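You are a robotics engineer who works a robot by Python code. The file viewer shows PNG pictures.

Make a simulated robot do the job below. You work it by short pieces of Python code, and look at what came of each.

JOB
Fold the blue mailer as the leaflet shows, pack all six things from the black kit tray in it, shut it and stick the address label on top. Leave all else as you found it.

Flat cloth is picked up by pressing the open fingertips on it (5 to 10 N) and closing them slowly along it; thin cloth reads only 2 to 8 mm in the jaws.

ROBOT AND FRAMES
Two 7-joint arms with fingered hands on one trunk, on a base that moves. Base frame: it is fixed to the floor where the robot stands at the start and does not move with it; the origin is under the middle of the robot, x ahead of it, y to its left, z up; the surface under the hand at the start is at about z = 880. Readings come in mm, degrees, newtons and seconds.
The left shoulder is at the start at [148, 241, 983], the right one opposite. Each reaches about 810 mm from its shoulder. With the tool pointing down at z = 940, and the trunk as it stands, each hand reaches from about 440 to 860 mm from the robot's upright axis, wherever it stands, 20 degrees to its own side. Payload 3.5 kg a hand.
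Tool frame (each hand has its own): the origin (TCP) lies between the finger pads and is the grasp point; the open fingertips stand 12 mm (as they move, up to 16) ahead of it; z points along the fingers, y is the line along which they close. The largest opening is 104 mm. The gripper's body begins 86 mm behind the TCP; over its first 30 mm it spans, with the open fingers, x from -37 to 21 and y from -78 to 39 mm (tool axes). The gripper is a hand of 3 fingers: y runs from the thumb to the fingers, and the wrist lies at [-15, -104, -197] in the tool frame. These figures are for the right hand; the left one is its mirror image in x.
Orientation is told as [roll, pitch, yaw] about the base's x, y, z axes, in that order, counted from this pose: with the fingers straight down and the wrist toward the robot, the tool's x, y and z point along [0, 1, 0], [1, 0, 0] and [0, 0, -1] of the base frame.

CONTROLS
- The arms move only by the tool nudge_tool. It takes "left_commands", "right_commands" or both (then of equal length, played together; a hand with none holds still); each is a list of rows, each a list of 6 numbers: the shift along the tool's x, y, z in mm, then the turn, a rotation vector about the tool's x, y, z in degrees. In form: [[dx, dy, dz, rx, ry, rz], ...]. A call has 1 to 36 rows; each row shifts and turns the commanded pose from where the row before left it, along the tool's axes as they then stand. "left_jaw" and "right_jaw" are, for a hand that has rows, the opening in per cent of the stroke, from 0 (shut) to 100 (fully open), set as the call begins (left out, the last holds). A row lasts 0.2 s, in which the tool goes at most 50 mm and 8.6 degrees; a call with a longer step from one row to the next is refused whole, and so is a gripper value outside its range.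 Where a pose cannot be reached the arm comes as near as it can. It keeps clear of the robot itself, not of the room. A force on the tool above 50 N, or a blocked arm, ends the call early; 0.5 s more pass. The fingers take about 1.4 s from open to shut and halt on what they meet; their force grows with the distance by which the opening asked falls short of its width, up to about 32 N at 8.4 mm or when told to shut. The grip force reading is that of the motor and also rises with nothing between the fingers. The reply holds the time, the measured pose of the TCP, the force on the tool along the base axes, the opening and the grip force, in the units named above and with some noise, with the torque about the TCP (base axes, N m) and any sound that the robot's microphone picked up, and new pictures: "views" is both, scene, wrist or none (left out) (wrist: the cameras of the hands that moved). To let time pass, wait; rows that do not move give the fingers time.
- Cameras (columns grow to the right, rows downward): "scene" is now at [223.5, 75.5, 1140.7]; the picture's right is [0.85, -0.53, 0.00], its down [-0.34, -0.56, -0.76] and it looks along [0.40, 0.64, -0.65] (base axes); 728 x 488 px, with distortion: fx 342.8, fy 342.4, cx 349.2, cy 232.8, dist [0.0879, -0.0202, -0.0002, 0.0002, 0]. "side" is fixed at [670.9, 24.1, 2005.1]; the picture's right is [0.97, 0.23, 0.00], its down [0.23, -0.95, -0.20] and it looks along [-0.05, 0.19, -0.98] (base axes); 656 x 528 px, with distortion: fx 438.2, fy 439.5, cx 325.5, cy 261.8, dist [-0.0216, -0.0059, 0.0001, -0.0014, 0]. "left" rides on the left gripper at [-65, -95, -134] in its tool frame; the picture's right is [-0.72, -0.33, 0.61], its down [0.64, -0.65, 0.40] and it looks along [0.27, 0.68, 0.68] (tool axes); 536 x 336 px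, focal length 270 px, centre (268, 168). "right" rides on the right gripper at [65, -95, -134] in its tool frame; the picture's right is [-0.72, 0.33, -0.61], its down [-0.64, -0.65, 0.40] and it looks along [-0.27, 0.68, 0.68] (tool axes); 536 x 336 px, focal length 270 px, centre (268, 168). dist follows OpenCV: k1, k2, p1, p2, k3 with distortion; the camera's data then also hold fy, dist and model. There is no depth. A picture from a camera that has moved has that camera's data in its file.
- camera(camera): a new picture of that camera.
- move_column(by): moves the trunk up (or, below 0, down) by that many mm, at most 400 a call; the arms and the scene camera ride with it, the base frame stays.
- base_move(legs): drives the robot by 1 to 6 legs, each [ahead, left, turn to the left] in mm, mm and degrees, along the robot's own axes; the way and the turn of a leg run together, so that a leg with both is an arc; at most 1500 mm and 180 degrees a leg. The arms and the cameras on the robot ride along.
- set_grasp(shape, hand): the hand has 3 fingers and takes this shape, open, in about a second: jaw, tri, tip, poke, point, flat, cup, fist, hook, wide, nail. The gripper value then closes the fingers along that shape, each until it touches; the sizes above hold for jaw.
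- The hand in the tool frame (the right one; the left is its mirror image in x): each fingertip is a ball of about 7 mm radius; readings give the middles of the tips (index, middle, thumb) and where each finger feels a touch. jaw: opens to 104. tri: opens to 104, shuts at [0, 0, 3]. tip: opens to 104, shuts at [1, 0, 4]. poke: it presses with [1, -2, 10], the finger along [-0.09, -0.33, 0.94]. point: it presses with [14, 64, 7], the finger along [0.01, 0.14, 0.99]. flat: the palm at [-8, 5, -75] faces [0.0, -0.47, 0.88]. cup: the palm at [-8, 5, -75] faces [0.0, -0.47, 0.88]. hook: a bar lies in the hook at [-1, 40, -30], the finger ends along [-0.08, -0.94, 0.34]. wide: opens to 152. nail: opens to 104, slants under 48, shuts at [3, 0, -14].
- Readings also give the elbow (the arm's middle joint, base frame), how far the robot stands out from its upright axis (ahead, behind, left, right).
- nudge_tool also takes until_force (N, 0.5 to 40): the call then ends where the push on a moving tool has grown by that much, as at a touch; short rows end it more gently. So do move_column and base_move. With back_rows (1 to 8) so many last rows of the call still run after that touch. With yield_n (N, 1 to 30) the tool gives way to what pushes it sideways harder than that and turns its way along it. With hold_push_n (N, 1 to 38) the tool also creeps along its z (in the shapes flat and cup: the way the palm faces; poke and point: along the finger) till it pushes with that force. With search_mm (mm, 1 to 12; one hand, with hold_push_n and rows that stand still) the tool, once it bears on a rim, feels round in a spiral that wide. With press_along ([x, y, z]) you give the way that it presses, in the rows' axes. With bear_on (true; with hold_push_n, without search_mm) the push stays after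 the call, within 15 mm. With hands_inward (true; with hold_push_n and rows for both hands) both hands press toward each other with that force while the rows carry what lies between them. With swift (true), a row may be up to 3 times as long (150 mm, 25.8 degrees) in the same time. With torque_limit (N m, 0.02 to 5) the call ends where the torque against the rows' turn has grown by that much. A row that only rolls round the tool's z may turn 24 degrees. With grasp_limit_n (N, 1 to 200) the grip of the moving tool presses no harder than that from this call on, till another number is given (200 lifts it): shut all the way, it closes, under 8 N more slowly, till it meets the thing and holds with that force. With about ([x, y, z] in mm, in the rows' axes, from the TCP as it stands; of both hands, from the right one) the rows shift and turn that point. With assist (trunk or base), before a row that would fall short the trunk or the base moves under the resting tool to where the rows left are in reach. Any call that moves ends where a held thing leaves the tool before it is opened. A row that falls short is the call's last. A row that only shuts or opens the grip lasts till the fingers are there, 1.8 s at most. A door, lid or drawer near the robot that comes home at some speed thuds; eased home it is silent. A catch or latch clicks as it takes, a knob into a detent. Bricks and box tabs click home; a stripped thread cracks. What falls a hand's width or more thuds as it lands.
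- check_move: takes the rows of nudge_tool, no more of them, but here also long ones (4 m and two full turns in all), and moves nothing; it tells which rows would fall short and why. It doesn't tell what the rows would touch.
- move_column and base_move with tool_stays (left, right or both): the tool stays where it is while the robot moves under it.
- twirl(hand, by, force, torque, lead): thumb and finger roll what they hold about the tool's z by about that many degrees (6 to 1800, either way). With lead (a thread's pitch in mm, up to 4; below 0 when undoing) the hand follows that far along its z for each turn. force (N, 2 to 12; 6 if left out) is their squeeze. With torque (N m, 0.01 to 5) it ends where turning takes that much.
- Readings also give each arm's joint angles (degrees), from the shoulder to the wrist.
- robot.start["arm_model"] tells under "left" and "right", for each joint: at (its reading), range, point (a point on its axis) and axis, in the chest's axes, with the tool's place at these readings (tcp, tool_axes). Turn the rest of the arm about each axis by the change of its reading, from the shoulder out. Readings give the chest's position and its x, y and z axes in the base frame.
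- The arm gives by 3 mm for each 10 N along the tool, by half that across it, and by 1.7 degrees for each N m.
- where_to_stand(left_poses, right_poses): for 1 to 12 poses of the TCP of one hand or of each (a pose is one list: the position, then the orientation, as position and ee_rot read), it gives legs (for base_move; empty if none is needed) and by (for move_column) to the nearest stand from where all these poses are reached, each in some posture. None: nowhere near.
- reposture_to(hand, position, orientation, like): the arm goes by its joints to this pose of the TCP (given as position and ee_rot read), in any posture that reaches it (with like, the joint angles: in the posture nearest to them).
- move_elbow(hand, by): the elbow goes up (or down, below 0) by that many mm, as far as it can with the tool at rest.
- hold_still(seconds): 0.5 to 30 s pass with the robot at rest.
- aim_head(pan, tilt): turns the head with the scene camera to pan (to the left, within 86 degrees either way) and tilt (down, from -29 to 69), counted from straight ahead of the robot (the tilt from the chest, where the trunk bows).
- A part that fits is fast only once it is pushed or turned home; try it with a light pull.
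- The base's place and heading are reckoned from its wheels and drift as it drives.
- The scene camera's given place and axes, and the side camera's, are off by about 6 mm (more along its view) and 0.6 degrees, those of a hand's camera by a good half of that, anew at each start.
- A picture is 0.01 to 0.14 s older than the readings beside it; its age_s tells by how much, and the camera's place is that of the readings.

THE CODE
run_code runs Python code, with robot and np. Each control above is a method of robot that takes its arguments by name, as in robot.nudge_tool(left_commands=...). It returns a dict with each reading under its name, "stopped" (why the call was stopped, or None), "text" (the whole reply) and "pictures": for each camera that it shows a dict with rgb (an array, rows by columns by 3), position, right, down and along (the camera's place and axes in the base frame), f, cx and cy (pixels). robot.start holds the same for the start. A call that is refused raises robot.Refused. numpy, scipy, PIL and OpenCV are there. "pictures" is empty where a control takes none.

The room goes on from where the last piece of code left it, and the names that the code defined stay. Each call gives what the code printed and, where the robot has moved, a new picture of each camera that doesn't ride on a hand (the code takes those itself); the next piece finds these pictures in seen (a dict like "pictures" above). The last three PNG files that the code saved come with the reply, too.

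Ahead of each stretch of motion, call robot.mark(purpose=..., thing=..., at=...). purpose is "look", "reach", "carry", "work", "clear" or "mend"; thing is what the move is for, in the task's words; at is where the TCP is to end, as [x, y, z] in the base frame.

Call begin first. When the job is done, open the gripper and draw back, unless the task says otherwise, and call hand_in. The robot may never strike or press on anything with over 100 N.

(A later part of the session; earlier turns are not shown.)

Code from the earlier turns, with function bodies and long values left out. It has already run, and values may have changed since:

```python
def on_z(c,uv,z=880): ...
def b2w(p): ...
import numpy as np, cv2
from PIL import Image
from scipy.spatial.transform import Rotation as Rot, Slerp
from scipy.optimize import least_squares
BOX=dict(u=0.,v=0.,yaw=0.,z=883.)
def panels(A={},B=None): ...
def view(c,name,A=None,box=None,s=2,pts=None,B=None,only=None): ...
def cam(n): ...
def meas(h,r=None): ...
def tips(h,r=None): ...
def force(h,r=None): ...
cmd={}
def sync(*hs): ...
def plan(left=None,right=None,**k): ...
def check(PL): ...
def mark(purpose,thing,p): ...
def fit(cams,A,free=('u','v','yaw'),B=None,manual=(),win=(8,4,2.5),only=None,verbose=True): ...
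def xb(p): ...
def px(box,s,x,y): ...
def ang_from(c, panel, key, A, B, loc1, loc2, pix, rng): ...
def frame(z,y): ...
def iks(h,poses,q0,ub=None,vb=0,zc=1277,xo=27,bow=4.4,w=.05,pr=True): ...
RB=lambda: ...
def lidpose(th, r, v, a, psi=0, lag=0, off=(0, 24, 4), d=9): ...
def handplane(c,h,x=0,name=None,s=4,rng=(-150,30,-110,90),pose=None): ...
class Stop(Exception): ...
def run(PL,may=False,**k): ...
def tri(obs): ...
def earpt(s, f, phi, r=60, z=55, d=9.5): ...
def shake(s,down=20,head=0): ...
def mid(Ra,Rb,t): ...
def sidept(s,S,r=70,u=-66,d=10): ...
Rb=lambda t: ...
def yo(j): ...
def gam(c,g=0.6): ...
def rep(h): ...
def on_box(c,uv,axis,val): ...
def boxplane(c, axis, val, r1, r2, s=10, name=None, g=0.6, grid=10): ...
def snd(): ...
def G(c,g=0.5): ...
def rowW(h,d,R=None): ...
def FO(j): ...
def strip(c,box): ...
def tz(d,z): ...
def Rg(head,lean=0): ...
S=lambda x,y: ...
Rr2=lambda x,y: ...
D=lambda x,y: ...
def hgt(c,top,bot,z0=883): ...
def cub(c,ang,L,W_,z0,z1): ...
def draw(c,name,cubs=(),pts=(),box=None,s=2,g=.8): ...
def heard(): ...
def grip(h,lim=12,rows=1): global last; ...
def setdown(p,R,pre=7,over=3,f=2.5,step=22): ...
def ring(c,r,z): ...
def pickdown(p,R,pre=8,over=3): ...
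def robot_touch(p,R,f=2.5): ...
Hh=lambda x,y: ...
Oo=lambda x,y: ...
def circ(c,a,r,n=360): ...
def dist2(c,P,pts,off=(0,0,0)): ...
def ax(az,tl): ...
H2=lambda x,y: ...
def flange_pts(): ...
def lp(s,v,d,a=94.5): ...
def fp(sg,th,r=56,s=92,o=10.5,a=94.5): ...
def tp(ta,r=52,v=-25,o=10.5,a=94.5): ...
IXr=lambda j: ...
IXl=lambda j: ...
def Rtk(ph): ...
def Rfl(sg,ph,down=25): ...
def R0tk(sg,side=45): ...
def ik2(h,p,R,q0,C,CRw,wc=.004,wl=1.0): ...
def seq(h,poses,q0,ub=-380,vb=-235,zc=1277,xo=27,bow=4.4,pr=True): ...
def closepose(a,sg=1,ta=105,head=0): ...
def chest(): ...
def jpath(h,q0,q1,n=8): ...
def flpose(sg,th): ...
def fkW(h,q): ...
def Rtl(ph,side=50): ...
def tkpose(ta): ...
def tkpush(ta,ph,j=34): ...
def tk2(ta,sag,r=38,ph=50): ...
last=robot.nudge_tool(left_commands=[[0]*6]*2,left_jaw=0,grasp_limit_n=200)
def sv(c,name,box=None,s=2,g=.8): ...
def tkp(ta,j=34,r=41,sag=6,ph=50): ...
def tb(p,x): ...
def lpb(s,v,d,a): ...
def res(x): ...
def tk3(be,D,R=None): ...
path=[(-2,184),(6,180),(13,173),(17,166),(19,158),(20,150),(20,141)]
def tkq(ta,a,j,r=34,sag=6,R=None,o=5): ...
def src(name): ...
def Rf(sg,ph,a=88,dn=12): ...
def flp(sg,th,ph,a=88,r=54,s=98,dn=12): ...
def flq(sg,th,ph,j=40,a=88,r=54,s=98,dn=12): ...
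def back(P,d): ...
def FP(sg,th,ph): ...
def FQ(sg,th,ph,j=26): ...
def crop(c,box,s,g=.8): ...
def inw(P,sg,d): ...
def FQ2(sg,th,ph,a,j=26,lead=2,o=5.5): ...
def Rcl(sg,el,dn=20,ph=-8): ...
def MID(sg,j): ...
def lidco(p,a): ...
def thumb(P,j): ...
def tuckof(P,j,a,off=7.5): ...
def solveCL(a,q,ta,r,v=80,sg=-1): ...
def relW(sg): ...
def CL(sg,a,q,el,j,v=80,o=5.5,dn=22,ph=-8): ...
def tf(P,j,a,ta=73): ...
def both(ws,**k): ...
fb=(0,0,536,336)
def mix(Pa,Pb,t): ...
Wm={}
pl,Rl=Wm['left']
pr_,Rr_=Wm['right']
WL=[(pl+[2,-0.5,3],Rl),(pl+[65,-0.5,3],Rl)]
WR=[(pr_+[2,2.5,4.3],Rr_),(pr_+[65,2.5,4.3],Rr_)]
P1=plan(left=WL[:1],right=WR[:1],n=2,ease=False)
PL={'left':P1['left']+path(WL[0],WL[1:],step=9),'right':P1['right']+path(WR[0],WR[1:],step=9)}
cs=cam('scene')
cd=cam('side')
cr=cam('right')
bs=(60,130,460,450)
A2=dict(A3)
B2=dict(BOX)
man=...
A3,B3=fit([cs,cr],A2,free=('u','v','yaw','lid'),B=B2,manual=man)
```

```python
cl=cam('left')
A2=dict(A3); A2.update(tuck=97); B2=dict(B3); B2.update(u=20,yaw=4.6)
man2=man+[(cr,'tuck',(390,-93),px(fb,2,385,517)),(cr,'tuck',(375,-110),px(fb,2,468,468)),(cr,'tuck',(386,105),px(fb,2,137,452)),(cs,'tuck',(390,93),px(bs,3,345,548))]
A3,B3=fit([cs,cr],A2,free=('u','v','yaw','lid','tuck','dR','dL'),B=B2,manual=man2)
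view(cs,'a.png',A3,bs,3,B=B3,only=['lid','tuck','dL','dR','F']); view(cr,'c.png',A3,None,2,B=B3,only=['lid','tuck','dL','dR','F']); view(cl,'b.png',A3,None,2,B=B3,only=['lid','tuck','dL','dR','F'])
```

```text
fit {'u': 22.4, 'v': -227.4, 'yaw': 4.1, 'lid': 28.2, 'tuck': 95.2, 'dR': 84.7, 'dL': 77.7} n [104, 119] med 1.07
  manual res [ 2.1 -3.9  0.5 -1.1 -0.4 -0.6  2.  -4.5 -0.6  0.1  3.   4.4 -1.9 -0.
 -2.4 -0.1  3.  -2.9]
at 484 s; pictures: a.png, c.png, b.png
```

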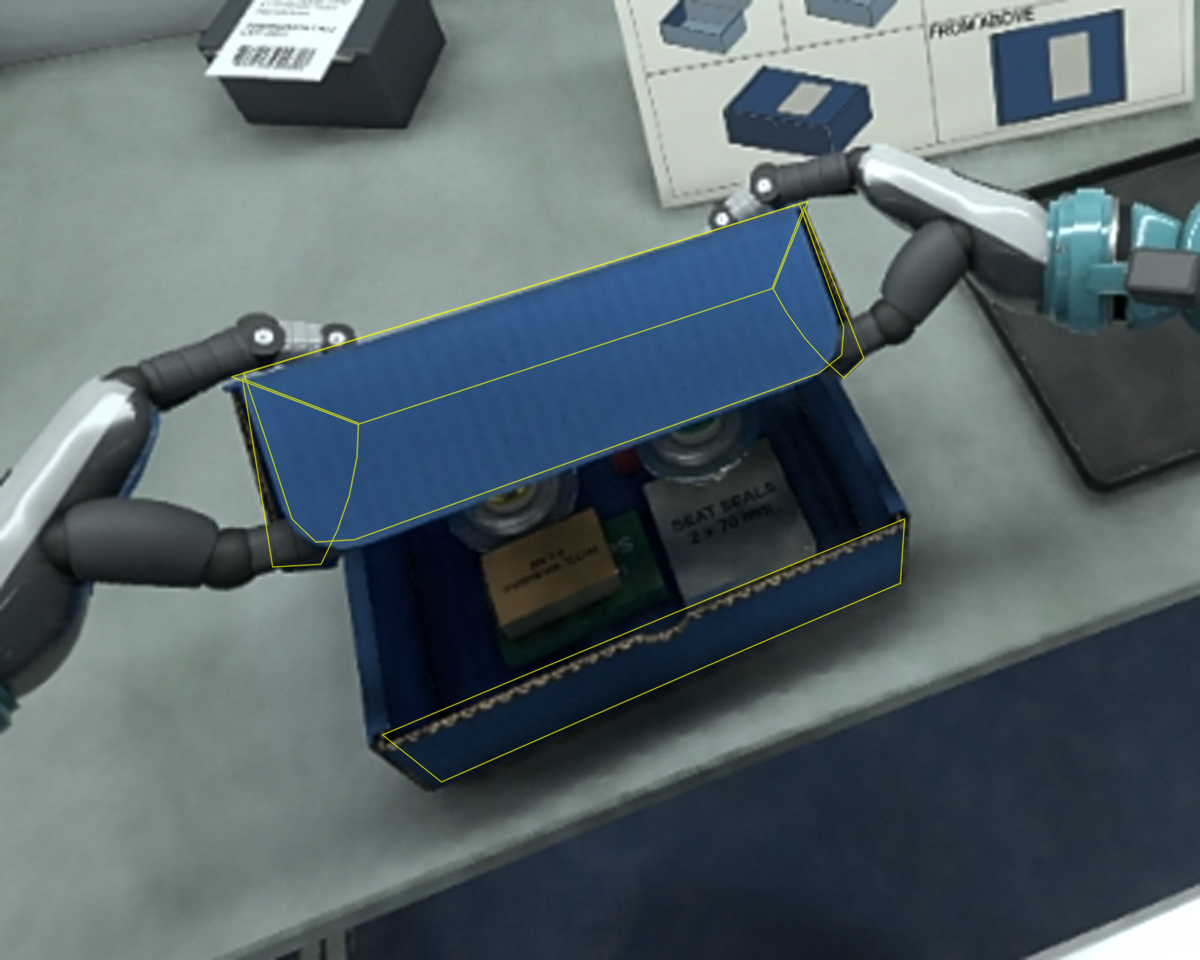

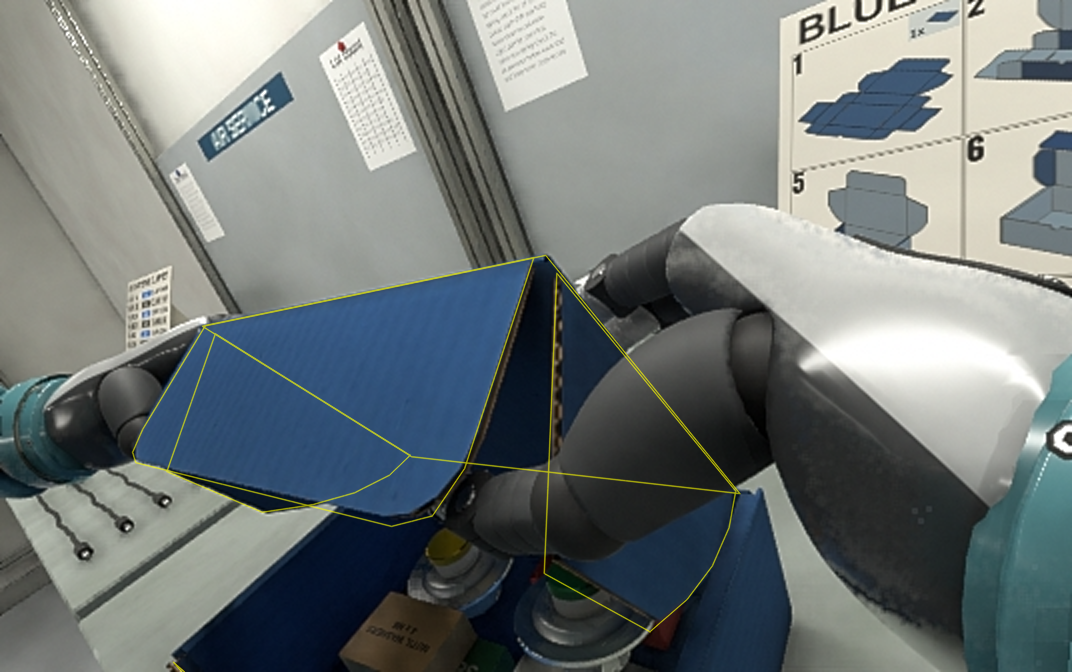

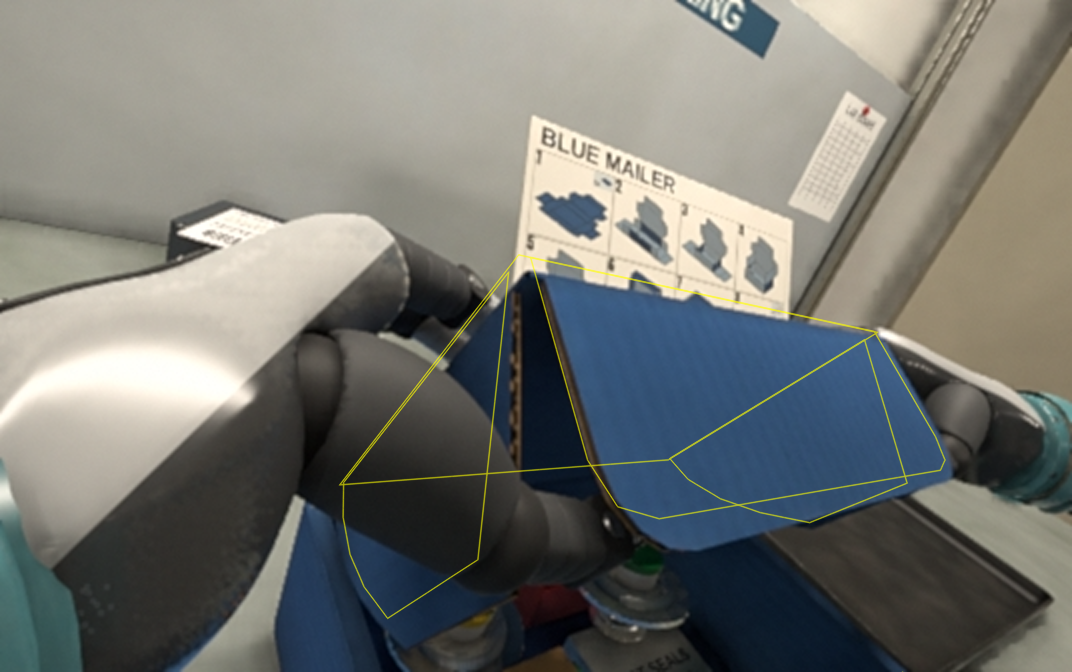

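```python
BOX.update(u=20.5,v=-226.3,yaw=4.9)
for h in ('left','right'): print(h,[lidco(t,62.7).round(1) for t in tips(h)])
J=53
def TH(sg,a,st,wt,vt,vf,o=4.5,dn=18,q0=45):
    # thumb centre at (st,wt,vt) in the lid frame, middle fingertip on the lid's back at vf
    def f(x):
        P=CL(sg,a,x[0],x[1],J,vf,o,dn,x[2]); return lidco(thumb(P,J),a)-[st-158.5,sg*vt,wt]
    s_=least_squares(f,[q0,85-a,-10]); return CL(sg,a,s_.x[0],s_.x[1],J,vf,o,dn,s_.x[2]),s_.x,np.abs(s_.fun).max()
def QG(sg,a,q,ga,vf,vt,o=4.5,dn=18):
    # middle fingertip at q from the crease, thumb at angle ga from the lid's plane, and at vt
    def f(x):
        P=CL(sg,a,q,x[0],J,vf,o,dn,x[1]); al,v_,d_=lidco(thumb(P,J),a); return [np.degrees(np.arctan2(d_+o,al+q))-ga,sg*v_-vt]
    s_=least_squares(f,[ga-a+9,-10]); return CL(sg,a,q,s_.x[0],J,vf,o,dn,s_.x[1])
steps=[(70,58,60,82,86),(82,46,63,88,96),(84,43,62,104,136),(84,42,86,104,138),(78,42,87,90,114),(60,43,87,90,113),(45,45,85,90,113),(43,45,75,100,127),(41,45,32,102,126),(39,45,28,86,90),(32,52,42,84,88),(22,52,43,84,88),(15,52,22,84,88),(0,52,-2,84,88)]
WS={sg:[QG(sg,*s_) for s_ in steps] for sg in (1,-1)}
for s_,P in zip(steps,WS[-1]):
    c_=lidco(thumb(P,J),s_[0]); ix=lidco(P[0]+P[1]@[6,yo(J),4],s_[0])
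    print(s_,'thumb s,w,v',round(c_[0]+158.5),round(c_[2]),round(c_[1]),'tuck',[float(x) for x in tuckof(P,J,s_[0])[:2]],'z',round(xb(thumb(P,J))[2]),'index',ix.round(),'el',round(np.degrees(np.arcsin(P[1][2,1]))))
for h,sg in (('left',1),('right',-1)): _=seq(h,WS[sg],last[h+'_joint angles'])
PL=plan(left=WS[1],right=WS[-1],step=20,rstep=8); check(PL)
```

```text
left [array([-51.3,  73.4,  -4.7]), array([-66.6,  78.9,  -4.8]), array([-32.4,  81.4,  54.4])]
right [array([-50.5, -74.3,  -2.7]), array([-65.9, -79.2,  -4.3]), array([-31.2, -82.2,  60. ])]
(70, 58, 60, 82, 86) thumb s,w,v 136 57 -86 tuck [118.8, 60.7] z 185 index [-43. -77. -10.] el -1
(82, 46, 63, 88, 96) thumb s,w,v 144 58 -96 tuck [110.7, 59.4] z 212 index [-31. -82.  -9.] el -10
(84, 43, 62, 104, 136) thumb s,w,v 145 51 -136 tuck [112.7, 52.5] z 216 index [-27. -98.  -6.] el -11
(84, 42, 86, 104, 138) thumb s,w,v 121 58 -138 tuck [129.5, 68.3] z 191 index [ -26. -101.   -1.] el 11
(78, 42, 87, 90, 114) thumb s,w,v 120 62 -114 tuck [127.7, 72.7] z 181 index [-26. -87.  -1.] el 17
(60, 43, 87, 90, 113) thumb s,w,v 119 62 -113 tuck [128.1, 73.5] z 149 index [-26. -89.  -2.] el 34
(45, 45, 85, 90, 113) thumb s,w,v 119 62 -113 tuck [128.0, 73.2] z 117 index [-28. -90.  -3.] el 46
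(43, 45, 75, 100, 127) thumb s,w,v 130 59 -127 tuck [122.1, 64.7] z 123 index [ -28. -100.   -6.] el 38
(41, 45, 32, 102, 126) thumb s,w,v 170 31 -126 tuck [82.6, 32.1] z 165 index [-33. -97. -15.] el 0
(39, 45, 28, 86, 90) thumb s,w,v 176 29 -90 tuck [71.6, 32.8] z 165 index [-35. -81. -17.] el -2
(32, 52, 42, 84, 88) thumb s,w,v 159 43 -88 tuck [99.3, 42.2] z 125 index [-39. -79. -14.] el 19
(22, 52, 43, 84, 88) thumb s,w,v 158 44 -88 tuck [100.2, 43.1] z 96 index [-39. -79. -14.] el 30
(15, 52, 22, 84, 88) thumb s,w,v 172 22 -88 tuck [75.1, 24.8] z 100 index [-43. -79. -18.] el 16
(0, 52, -2, 84, 88) thumb s,w,v 177 -7 -88 tuck [1.6, 18.5] z 84 index [-50. -79. -21.] el 7
[ 24  61 -44 127  52 -16  84] 0.0 elbow [-259  260 1129] wrist [ -72   53 1118]
[ 28  57 -35 122  82 -32  65] 0.0 elbow [-240  249 1121] wrist [ -30   68 1154]
[ 33  43 -22  99 107 -67  30] 0.0 elbow [-199  201 1087] wrist [  56  112 1159]
[ 21  33  -9  99 109 -67   5] 0.0 elbow [-231  164 1038] wrist [  36  121 1109]
[ 10  28  -4 110 102 -57   3] 0.0 elbow [-277  145 1012] wrist [ -12   97 1090]
[  2  20   1 107 112 -62 -26] 0.0 elbow [-316  107  991] wrist [ -39   95 1033]
[  1  16   2  98 121 -72 -46] 0.0 elbow [-320   89  985] wrist [-40  94 984]
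[  1  20   2 102 118 -70 -36] 0.0 elbow [-324  108  990] wrist [ -44  108 1001]
[  0  36  -3 121  96 -57  22] 0.0 elbow [-325  180 1028] wrist [ -66  100 1096]
[-10  33  -6 135  66 -43  48] 0.0 elbow [-369  168 1022] wrist [-126   52 1099]
[-17  26  -6 126  92 -31  -4] 0.0 elbow [-407  137 1013] wrist [-142   50 1031]
[-20  16  -2 119 108 -41 -35] 0.0 elbow [-426   87  999] wrist [-149   50  986]
[-20  26  -7 124  95 -30  -8] 0.0 elbow [-421  137 1017] wrist [-155   48 1011]
[-18  35 -14 124  89 -24   7] 0.0 elbow [-405  172 1033] wrist [-155   48 1006]
[ 26  50 -37 117  88 -29  44] 0.0 elbow [-237 -696 1091] wrist [ -23 -517 1117]
[ 32  44 -30 111  92 -48  48] 0.0 elbow [-206 -673 1084] wrist [  21 -525 1154]
[ 45  35 -31  85 111 -75  22] 0.0 elbow [-147 -638 1100] wrist [ 113 -554 1159]
[ 34  29 -19  84 113 -74  -1] 0.0 elbow [-176 -615 1058] wrist [  95 -566 1108]
[ 22  26 -12  97 107 -64  -2] 0.0 elbow [-224 -604 1024] wrist [  43 -550 1089]
[ 13  20  -5  96 115 -70 -27] 0.0 elbow [-261 -577  999] wrist [  16 -553 1032]
[ 12  17  -5  87 123 -78 -46] 0.0 elbow [-264 -562  994] wrist [  15 -552  984]
[ 12  21  -6  90 121 -77 -37] 0.0 elbow [-266 -581 1000] wrist [  14 -566 1001]
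[ 13  36 -12 110 103 -64  16] 0.0 elbow [-269 -648 1035] wrist [  -9 -563 1096]
[  2  37 -13 126  80 -46  39] 0.0 elbow [-316 -652 1030] wrist [ -76 -525 1099]
[ -7  25  -7 118  97 -44  -6] 0.0 elbow [-361 -600 1001] wrist [ -93 -526 1031]
[-10  17  -3 111 108 -50 -32] 0.0 elbow [-377 -564  989] wrist [-100 -527  986]
[-10  25  -7 117  98 -44  -9] 0.0 elbow [-376 -598 1002] wrist [-106 -527 1010]
[-10  29 -11 116  94 -42   2] 0.0 elbow [-372 -615 1009] wrist [-106 -526 1006]
check(34 rows): every row is in reach
at 484 s; pictures: scene, side
```

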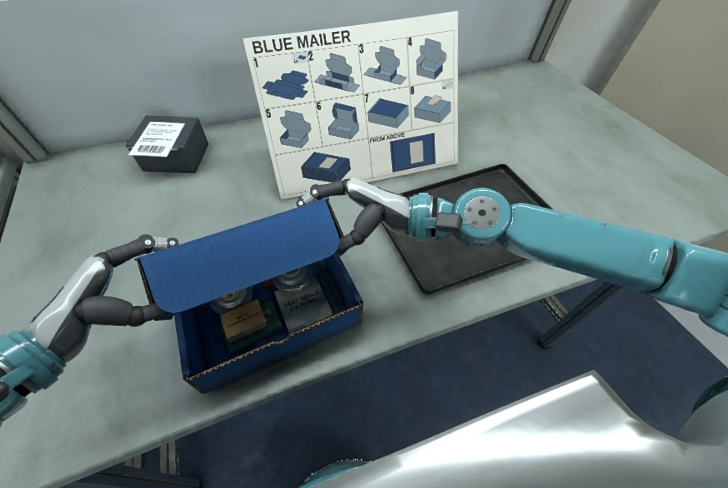

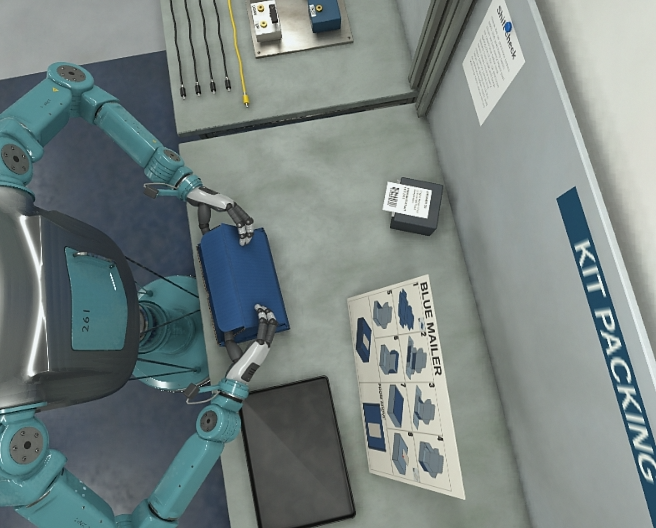

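```python
PL=plan(left=WS[1][:4],right=WS[-1][:4],step=10,rstep=5,blend=4)
if check(PL):
    mark('mend','dust flaps: bring the thumbs to their outer faces',WS[-1][3][0])
    r=run(PL); print(last['left_moment'],last['right_moment'])
cs=cam('scene'); cd=cam('side'); cr=cam('right'); cl=cam('left')
sv(cs,'a.png',box=(40,100,460,430),s=3); sv(cd,'b.png',box=(170,160,350,390),s=4); Image.fromarray(np.vstack([G(cl,.8),G(cr,.8)])).resize((1072,1344)).save('c.png')
```

```text
check(18 rows): every row is in reach
t 485.8 stopped: stopped in row 6 (right hand): the held thing left the tool; the commanded pose is now the measured one
  l [  32.6 -139.6 1069.1] rpy [-72.1   1.2  -0.4] F [ 0.2 -0.2 -0.1] w 53.9 g 0.1 q [38, 64, -61, 125, 35, -10, 104] tips [[68, -146, 1073], [68, -141, 1056], [-1, -142, 1069]]
  r [  45.  -310.9 1069.1] rpy [71.7  0.4  9.8] F [0.7 0.1 0.3] w 54.4 g 0.0 q [43, 60, -62, 117, 102, -13, 37] tips [[78, -299, 1073], [79, -305, 1057], [10, -314, 1068]]
  > right_touch: [-, [-14.2, 30.4, 5.2], -]
  > left joints allow a turn about the tool's z of: [360.0, -180.0]
  > right joints allow a turn about the tool's z of: [0.0, 0.0]
  > stopped in row 6 (right hand): the held thing left the tool; the commanded pose is now the measured one
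Traceback (most recent call last):
  File "code205", line 4, in <module>
    r=run(PL); print(last['left_moment'],last['right_moment'])
  File "code34", line 8, in run
    raise Stop(r['stopped'])
Stop: stopped in row 6 (right hand): the held thing left the tool; the commanded pose is now the measured one
at 486 s; pictures: scene, side
```

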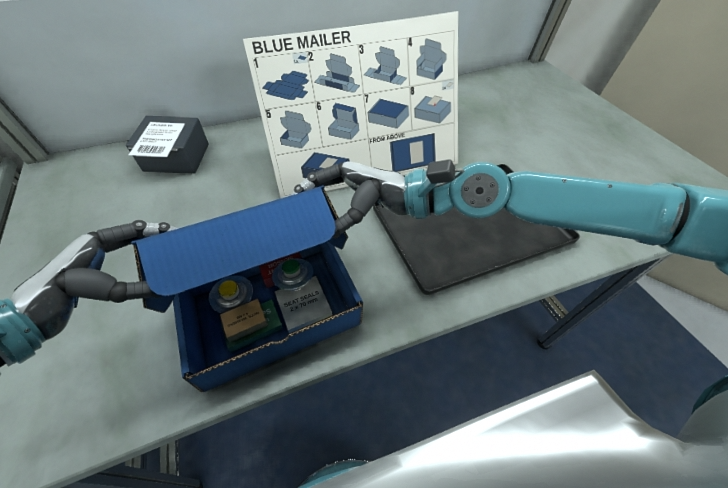

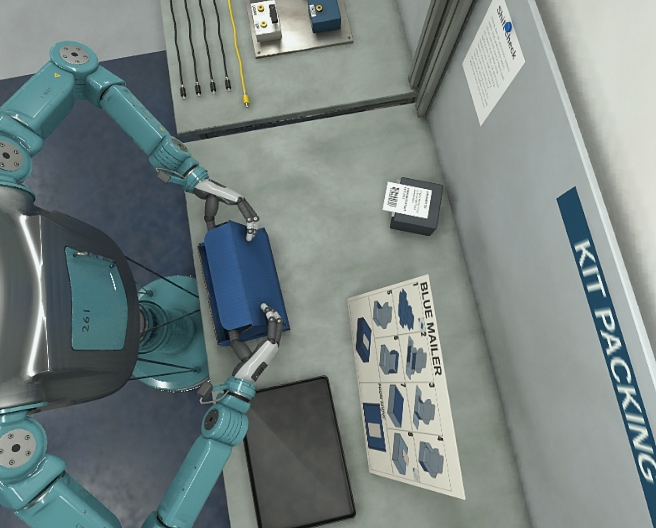

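```python
st2=[(77,47,63,87,94),(79,43,62,104,136),(79,42,86,104,138)]
W2_={sg:[QG(sg,*s_) for s_ in st2] for sg in (1,-1)}
sync()
PL=plan(left=W2_[1],right=W2_[-1],step=10,rstep=5,blend=4)
if check(PL):
    r=run(PL,lj=53,rj=53); print(last['left_moment'],last['right_moment'])
cs=cam('scene'); cd=cam('side'); cr=cam('right'); cl=cam('left')
sv(cs,'a.png',box=(40,100,460,430),s=3); sv(cd,'b.png',box=(170,160,350,390),s=4); Image.fromarray(np.vstack([G(cl,.8),G(cr,.8)])).resize((1072,1344)).save('c.png')
```

```text
check(13 rows): every row is in reach
t 493.9 stopped: None
  l [  43.8 -100.6 1077.5] rpy [-71.8 -14.9 -25.3] F [ 0.1 -0.5  0.1] w 55.4 g 0.0 q [88, 60, -119, 98, 26, 42, 110] tips [[71, -120, 1091], [77, -117, 1075], [12, -89, 1067]]
  r [  64.7 -346.2 1077.1] rpy [ 72.2 -14.8  35.5] F [ 0.1 -0.   1. ] w 54.2 g 0.1 q [39, 42, -39, 84, 135, -62, -17] tips [[88, -323, 1090], [93, -325, 1075], [35, -364, 1067]]
  > left joints allow a turn about the tool's z of: [100.0, -40.0]
  > right joints allow a turn about the tool's z of: [160.0, -70.0]
[0.0, 0.02, 0.02] [-0.02, 0.01, 0.04]
at 495 s; pictures: scene, side, a.png, b.png, c.png
```

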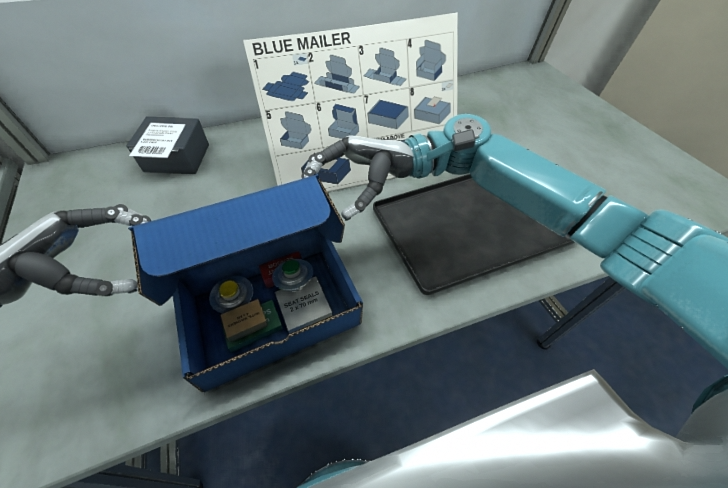

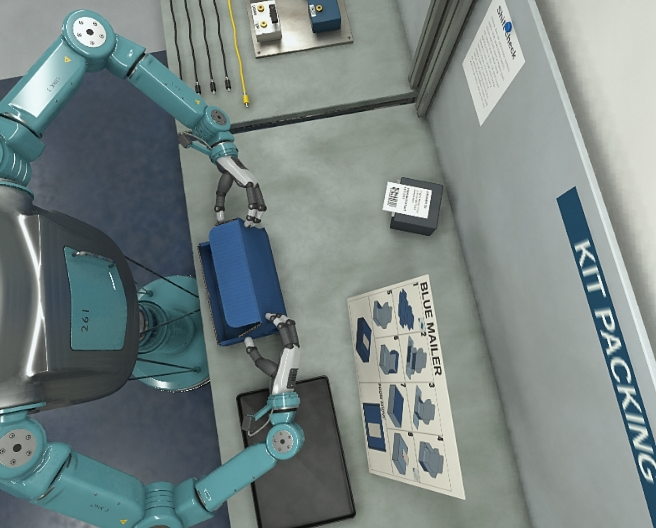

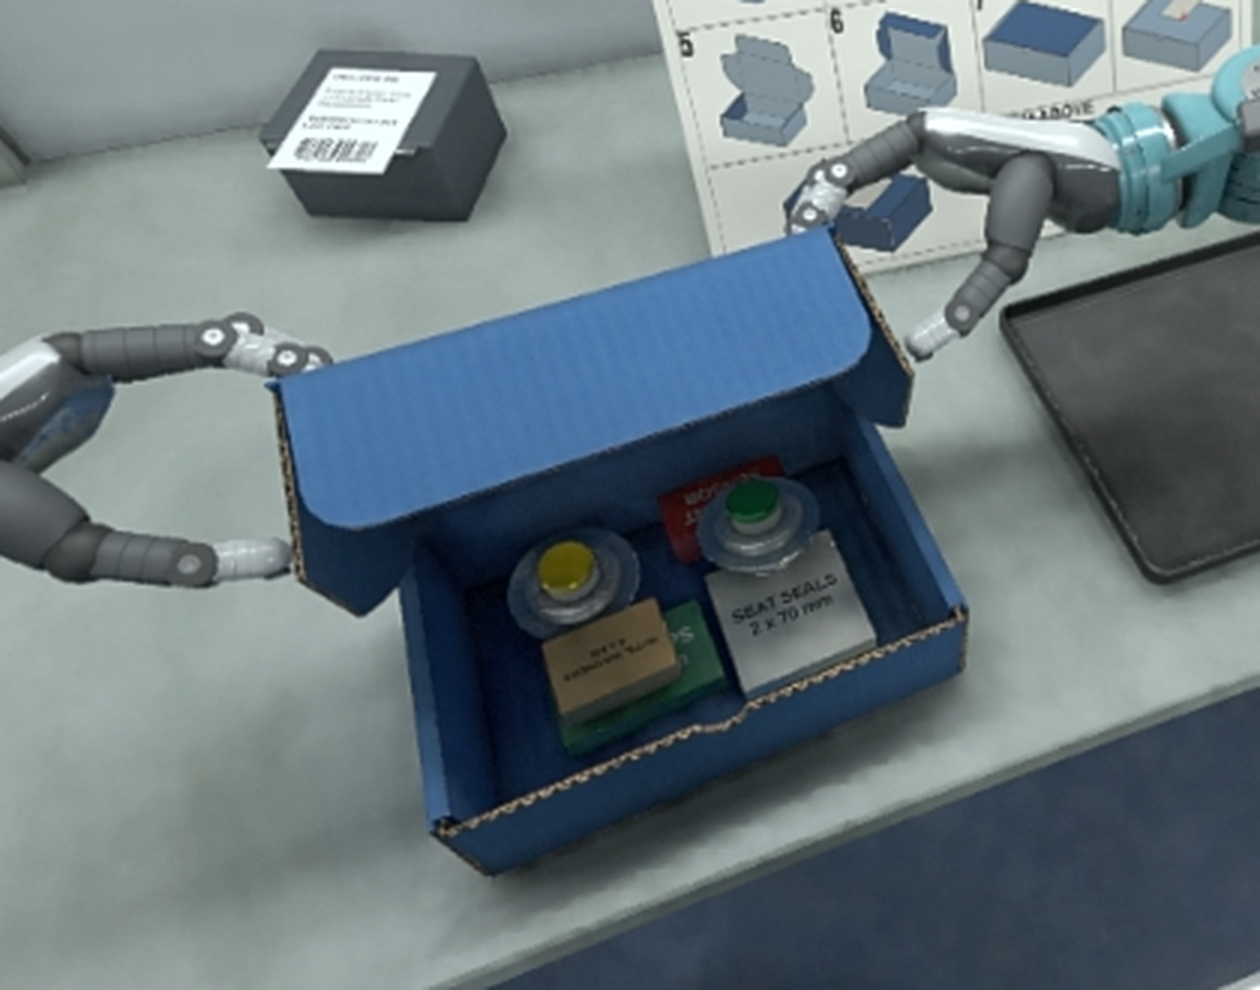

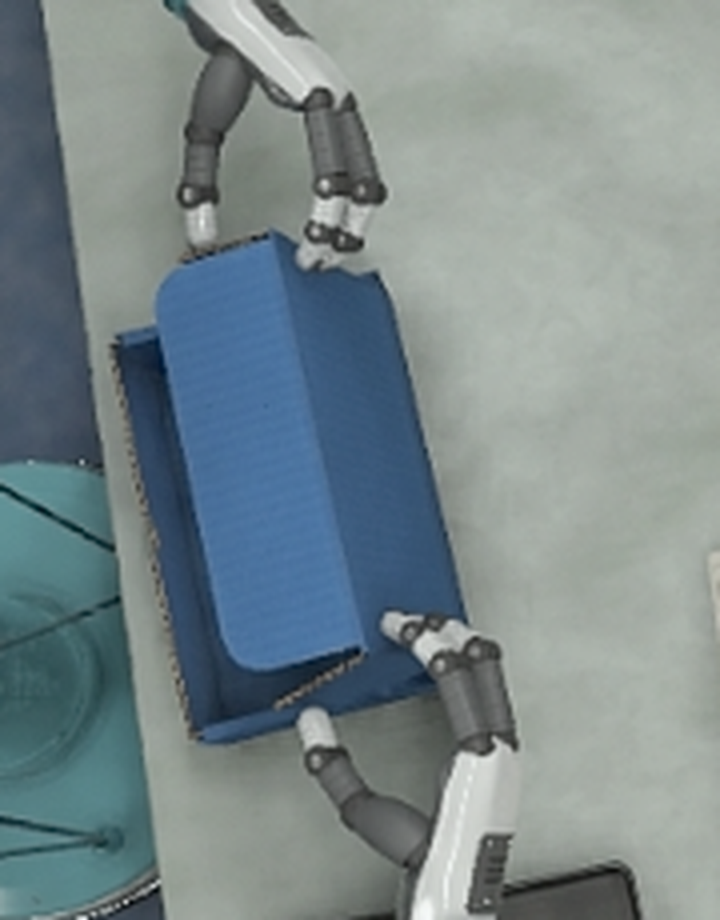

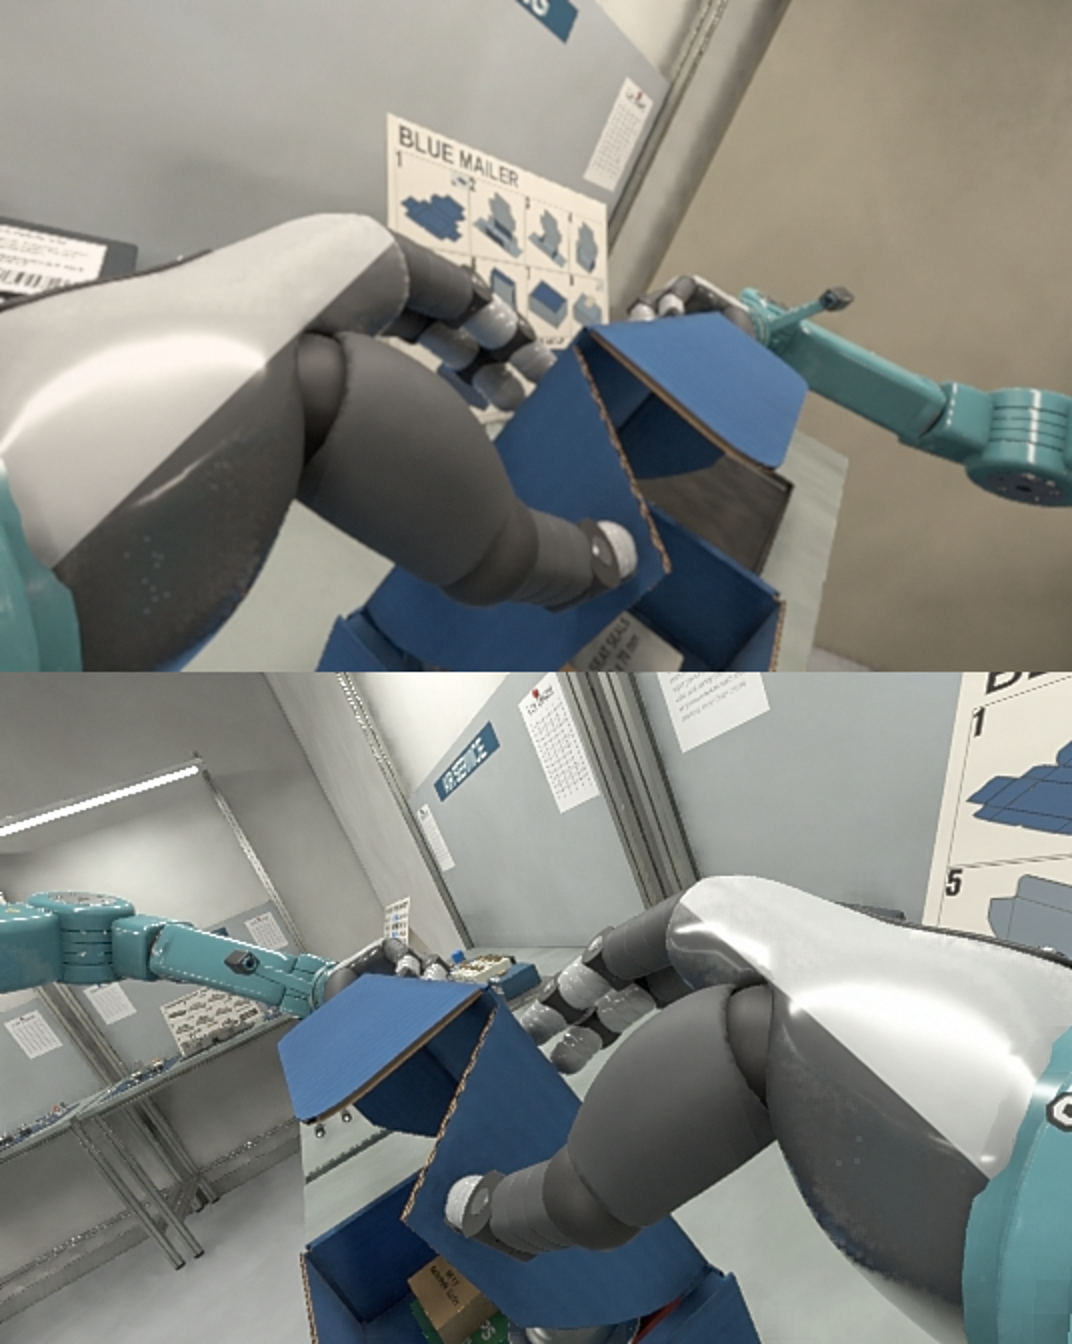

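```python
bs=(40,100,460,430)
A2=dict(A3); A2.update(lid=15,tuck=92,dL=80,dR=80,B=88); B2=dict(BOX)
man=[(cs,'lid',(318,114),px(bs,3,267,385)),(cs,'lid',(318,-114),px(bs,3,835,226)),(cr,'lid',(318,-114),px(fb,2,497,986-672)),(cs,'F',(-159.5,122),px(bs,3,436,833)),(cs,'F',(-159.5,-122),px(bs,3,966,611)),(cs,'dL',(287,183),px(bs,3,300,577)),(cs,'dR',(287,-183),px(bs,3,913,375)),(cr,'dR',(287,-183),px(fb,2,404,1219-672)),(cs,'dL',(230,183),px(bs,3,362,615)),(cs,'dR',(230,-183),px(bs,3,903,426))]
A3,B3=fit([cs,cr],A2,free=('u','v','yaw','lid','tuck','dL','dR','B'),B=B2,manual=man)
view(cs,'a.png',A3,bs,3,B=B3,only=['lid','tuck','dL','dR','F']); view(cr,'c.png',A3,None,2,B=B3,only=['lid','tuck','dL','dR','F'])
PP=panels(A3,B3)
for h,n_ in (('left','dL'),('right','dR')):
    print(h,'lid',[((np.linalg.inv(PP['lid'][0])@np.r_[t,1])[:3]-[159.5,0,0]).round(1) for t in tips(h)],'thumb on flap',((np.linalg.inv(PP[n_][0])@np.r_[tips(h)[2],1])[:3]-[159.5,113 if h=='left' else -113,0]).round(1))
print('hinge',xb((PP['lid'][0]@[159.5,0,0,1])[:3]).round(1),'a',180-A3['B']-A3['lid'])
st3=[(75,42,87,90,114),(60,43,87,90,113),(45,45,85,90,113)]
W3_={sg:[QG(sg,*s_) for s_ in st3] for sg in (1,-1)}
PL=plan(left=W3_[1]+WS[1][7:],right=W3_[-1]+WS[-1][7:],step=14,rstep=6); check(PL)
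```

```text
fit {'u': 16.9, 'v': -225.0, 'yaw': 4.3, 'lid': 18.1, 'tuck': 65.8, 'dL': 79.9, 'dR': 78.1, 'B': 85.1} n [142, 67] med 0.81
  manual res [-1.1 -0.7 -1.7 -1.2 -3.6 -0.5  1.4  3.  -0.9  3.4  0.1  1.2 -0.4 -0.7
 -0.4  2.4 -0.4  0.7  0.  -0.4]
left lid [array([131.4, 100.7,  -4.3]), array([114.8, 102.9,  -6.9]), array([121.7, 136.3,  55.9])] thumb on flap [121.7  59.2 -13.1]
right lid [array([ 130.2, -102.7,   -5.6]), array([ 114.2, -105.2,   -7.5]), array([ 120.9, -140.1,   53.9])] thumb on flap [120.9 -58.3 -15.3]
hinge [84.2  0.6 78.2] a 76.71697547484086
check(31 rows): every row is in reach
at 495 s; pictures: scene, side, a.png, c.png
```

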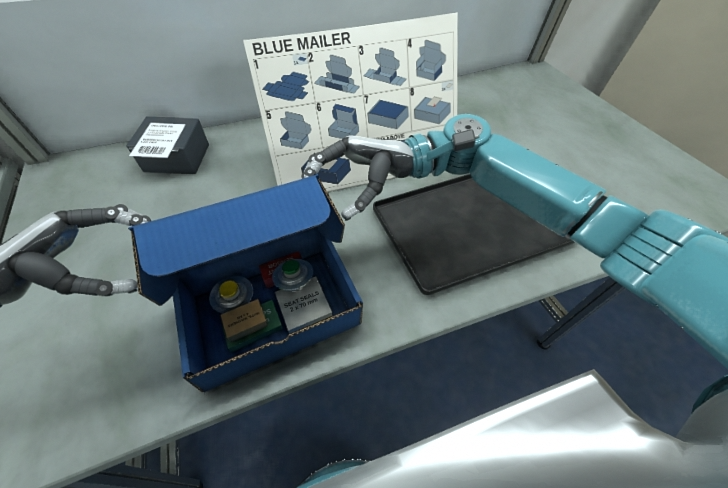

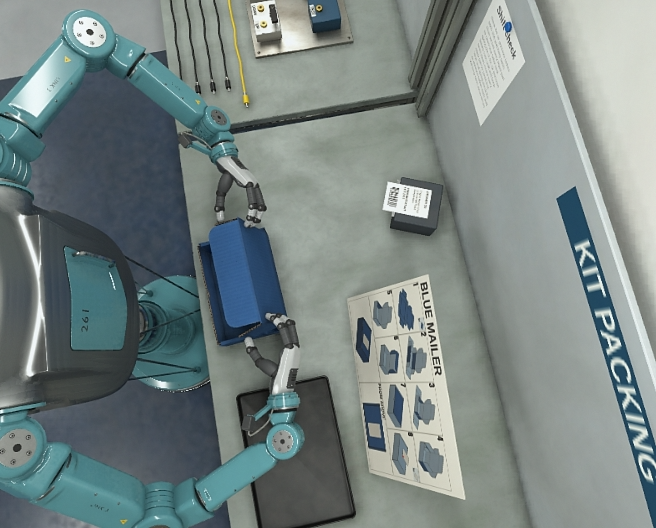

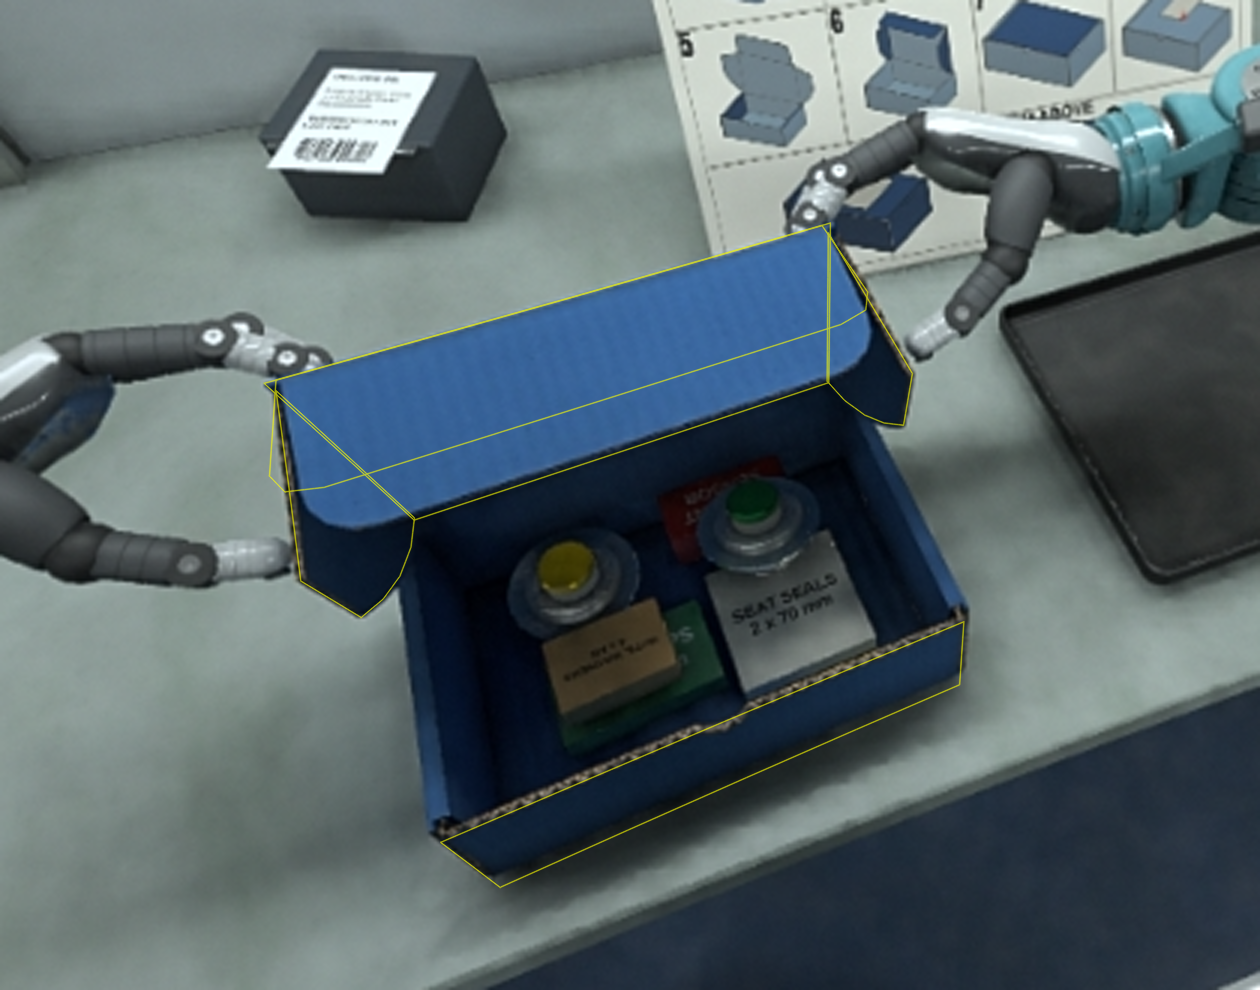

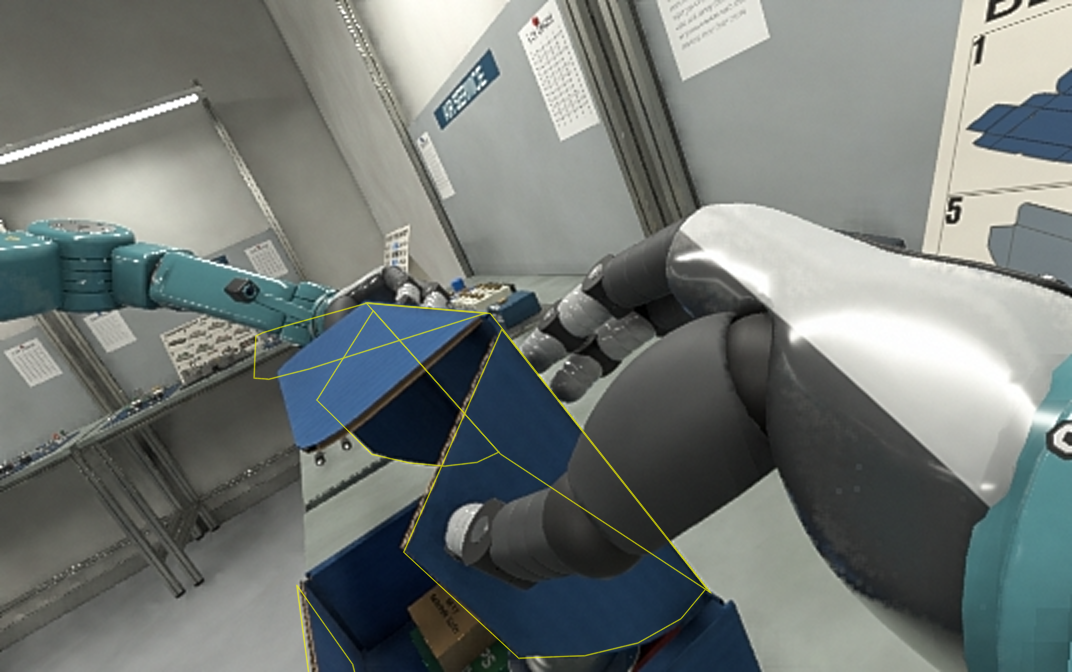

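```python
BOX.update(v=-225.2)
st3=[(78,45,87,92,113),(68,46,87,91,113),(57,46,86,91,113)]
W3_={sg:[QG(sg,*s_) for s_ in st3] for sg in (1,-1)}
PL=plan(left=W3_[1],right=W3_[-1],step=9,rstep=5,blend=3)
if check(PL):
    mark('work','lid of the mailer, dust flaps inside the side walls',QG(-1,45,47,84,91,113)[0])
    r=run(PL); print(last['left_moment'],last['right_moment'])
    cs=cam('scene'); cr=cam('right'); cl=cam('left')
    sv(cs,'a.png',box=(40,130,460,430),s=3); Image.fromarray(np.vstack([G(cl,.6),G(cr,.6)])).resize((1072,1344)).save('c.png')
```

```text
check(9 rows): every row is in reach
t 497.0 stopped: None
  l [   5.8 -120.2 1044.9] rpy [-71.8 -36.5 -17. ] F [1.6 0.3 1.4] w 55.7 g 0.0 q [63, 62, -104, 105, 42, 45, 67] tips [[29, -133, 1070], [40, -131, 1056], [-22, -113, 1023]]
  r [  23.3 -329.9 1045.9] rpy [ 72.3 -36.3  27.2] F [ 0.4 -0.6  0.2] w 54.7 g 0.0 q [17, 36, -25, 94, 139, -55, -45] tips [[43, -313, 1071], [53, -314, 1057], [-3, -341, 1024]]
  > left_touch: [[-7.0, 29.3, 6.4], -, [0.1, -33.2, 9.8]]
  > right_touch: [[6.9, 28.9, 5.9], -, [-0.5, -32.5, 9.2]]
  > left joints allow a turn about the tool's z of: [360.0, -220.0]
  > right joints allow a turn about the tool's z of: [230.0, -120.0]
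[0.03, -0.02, -0.02] [-0.03, -0.02, 0.02]
at 498 s; pictures: scene, side, a.png, c.png
```

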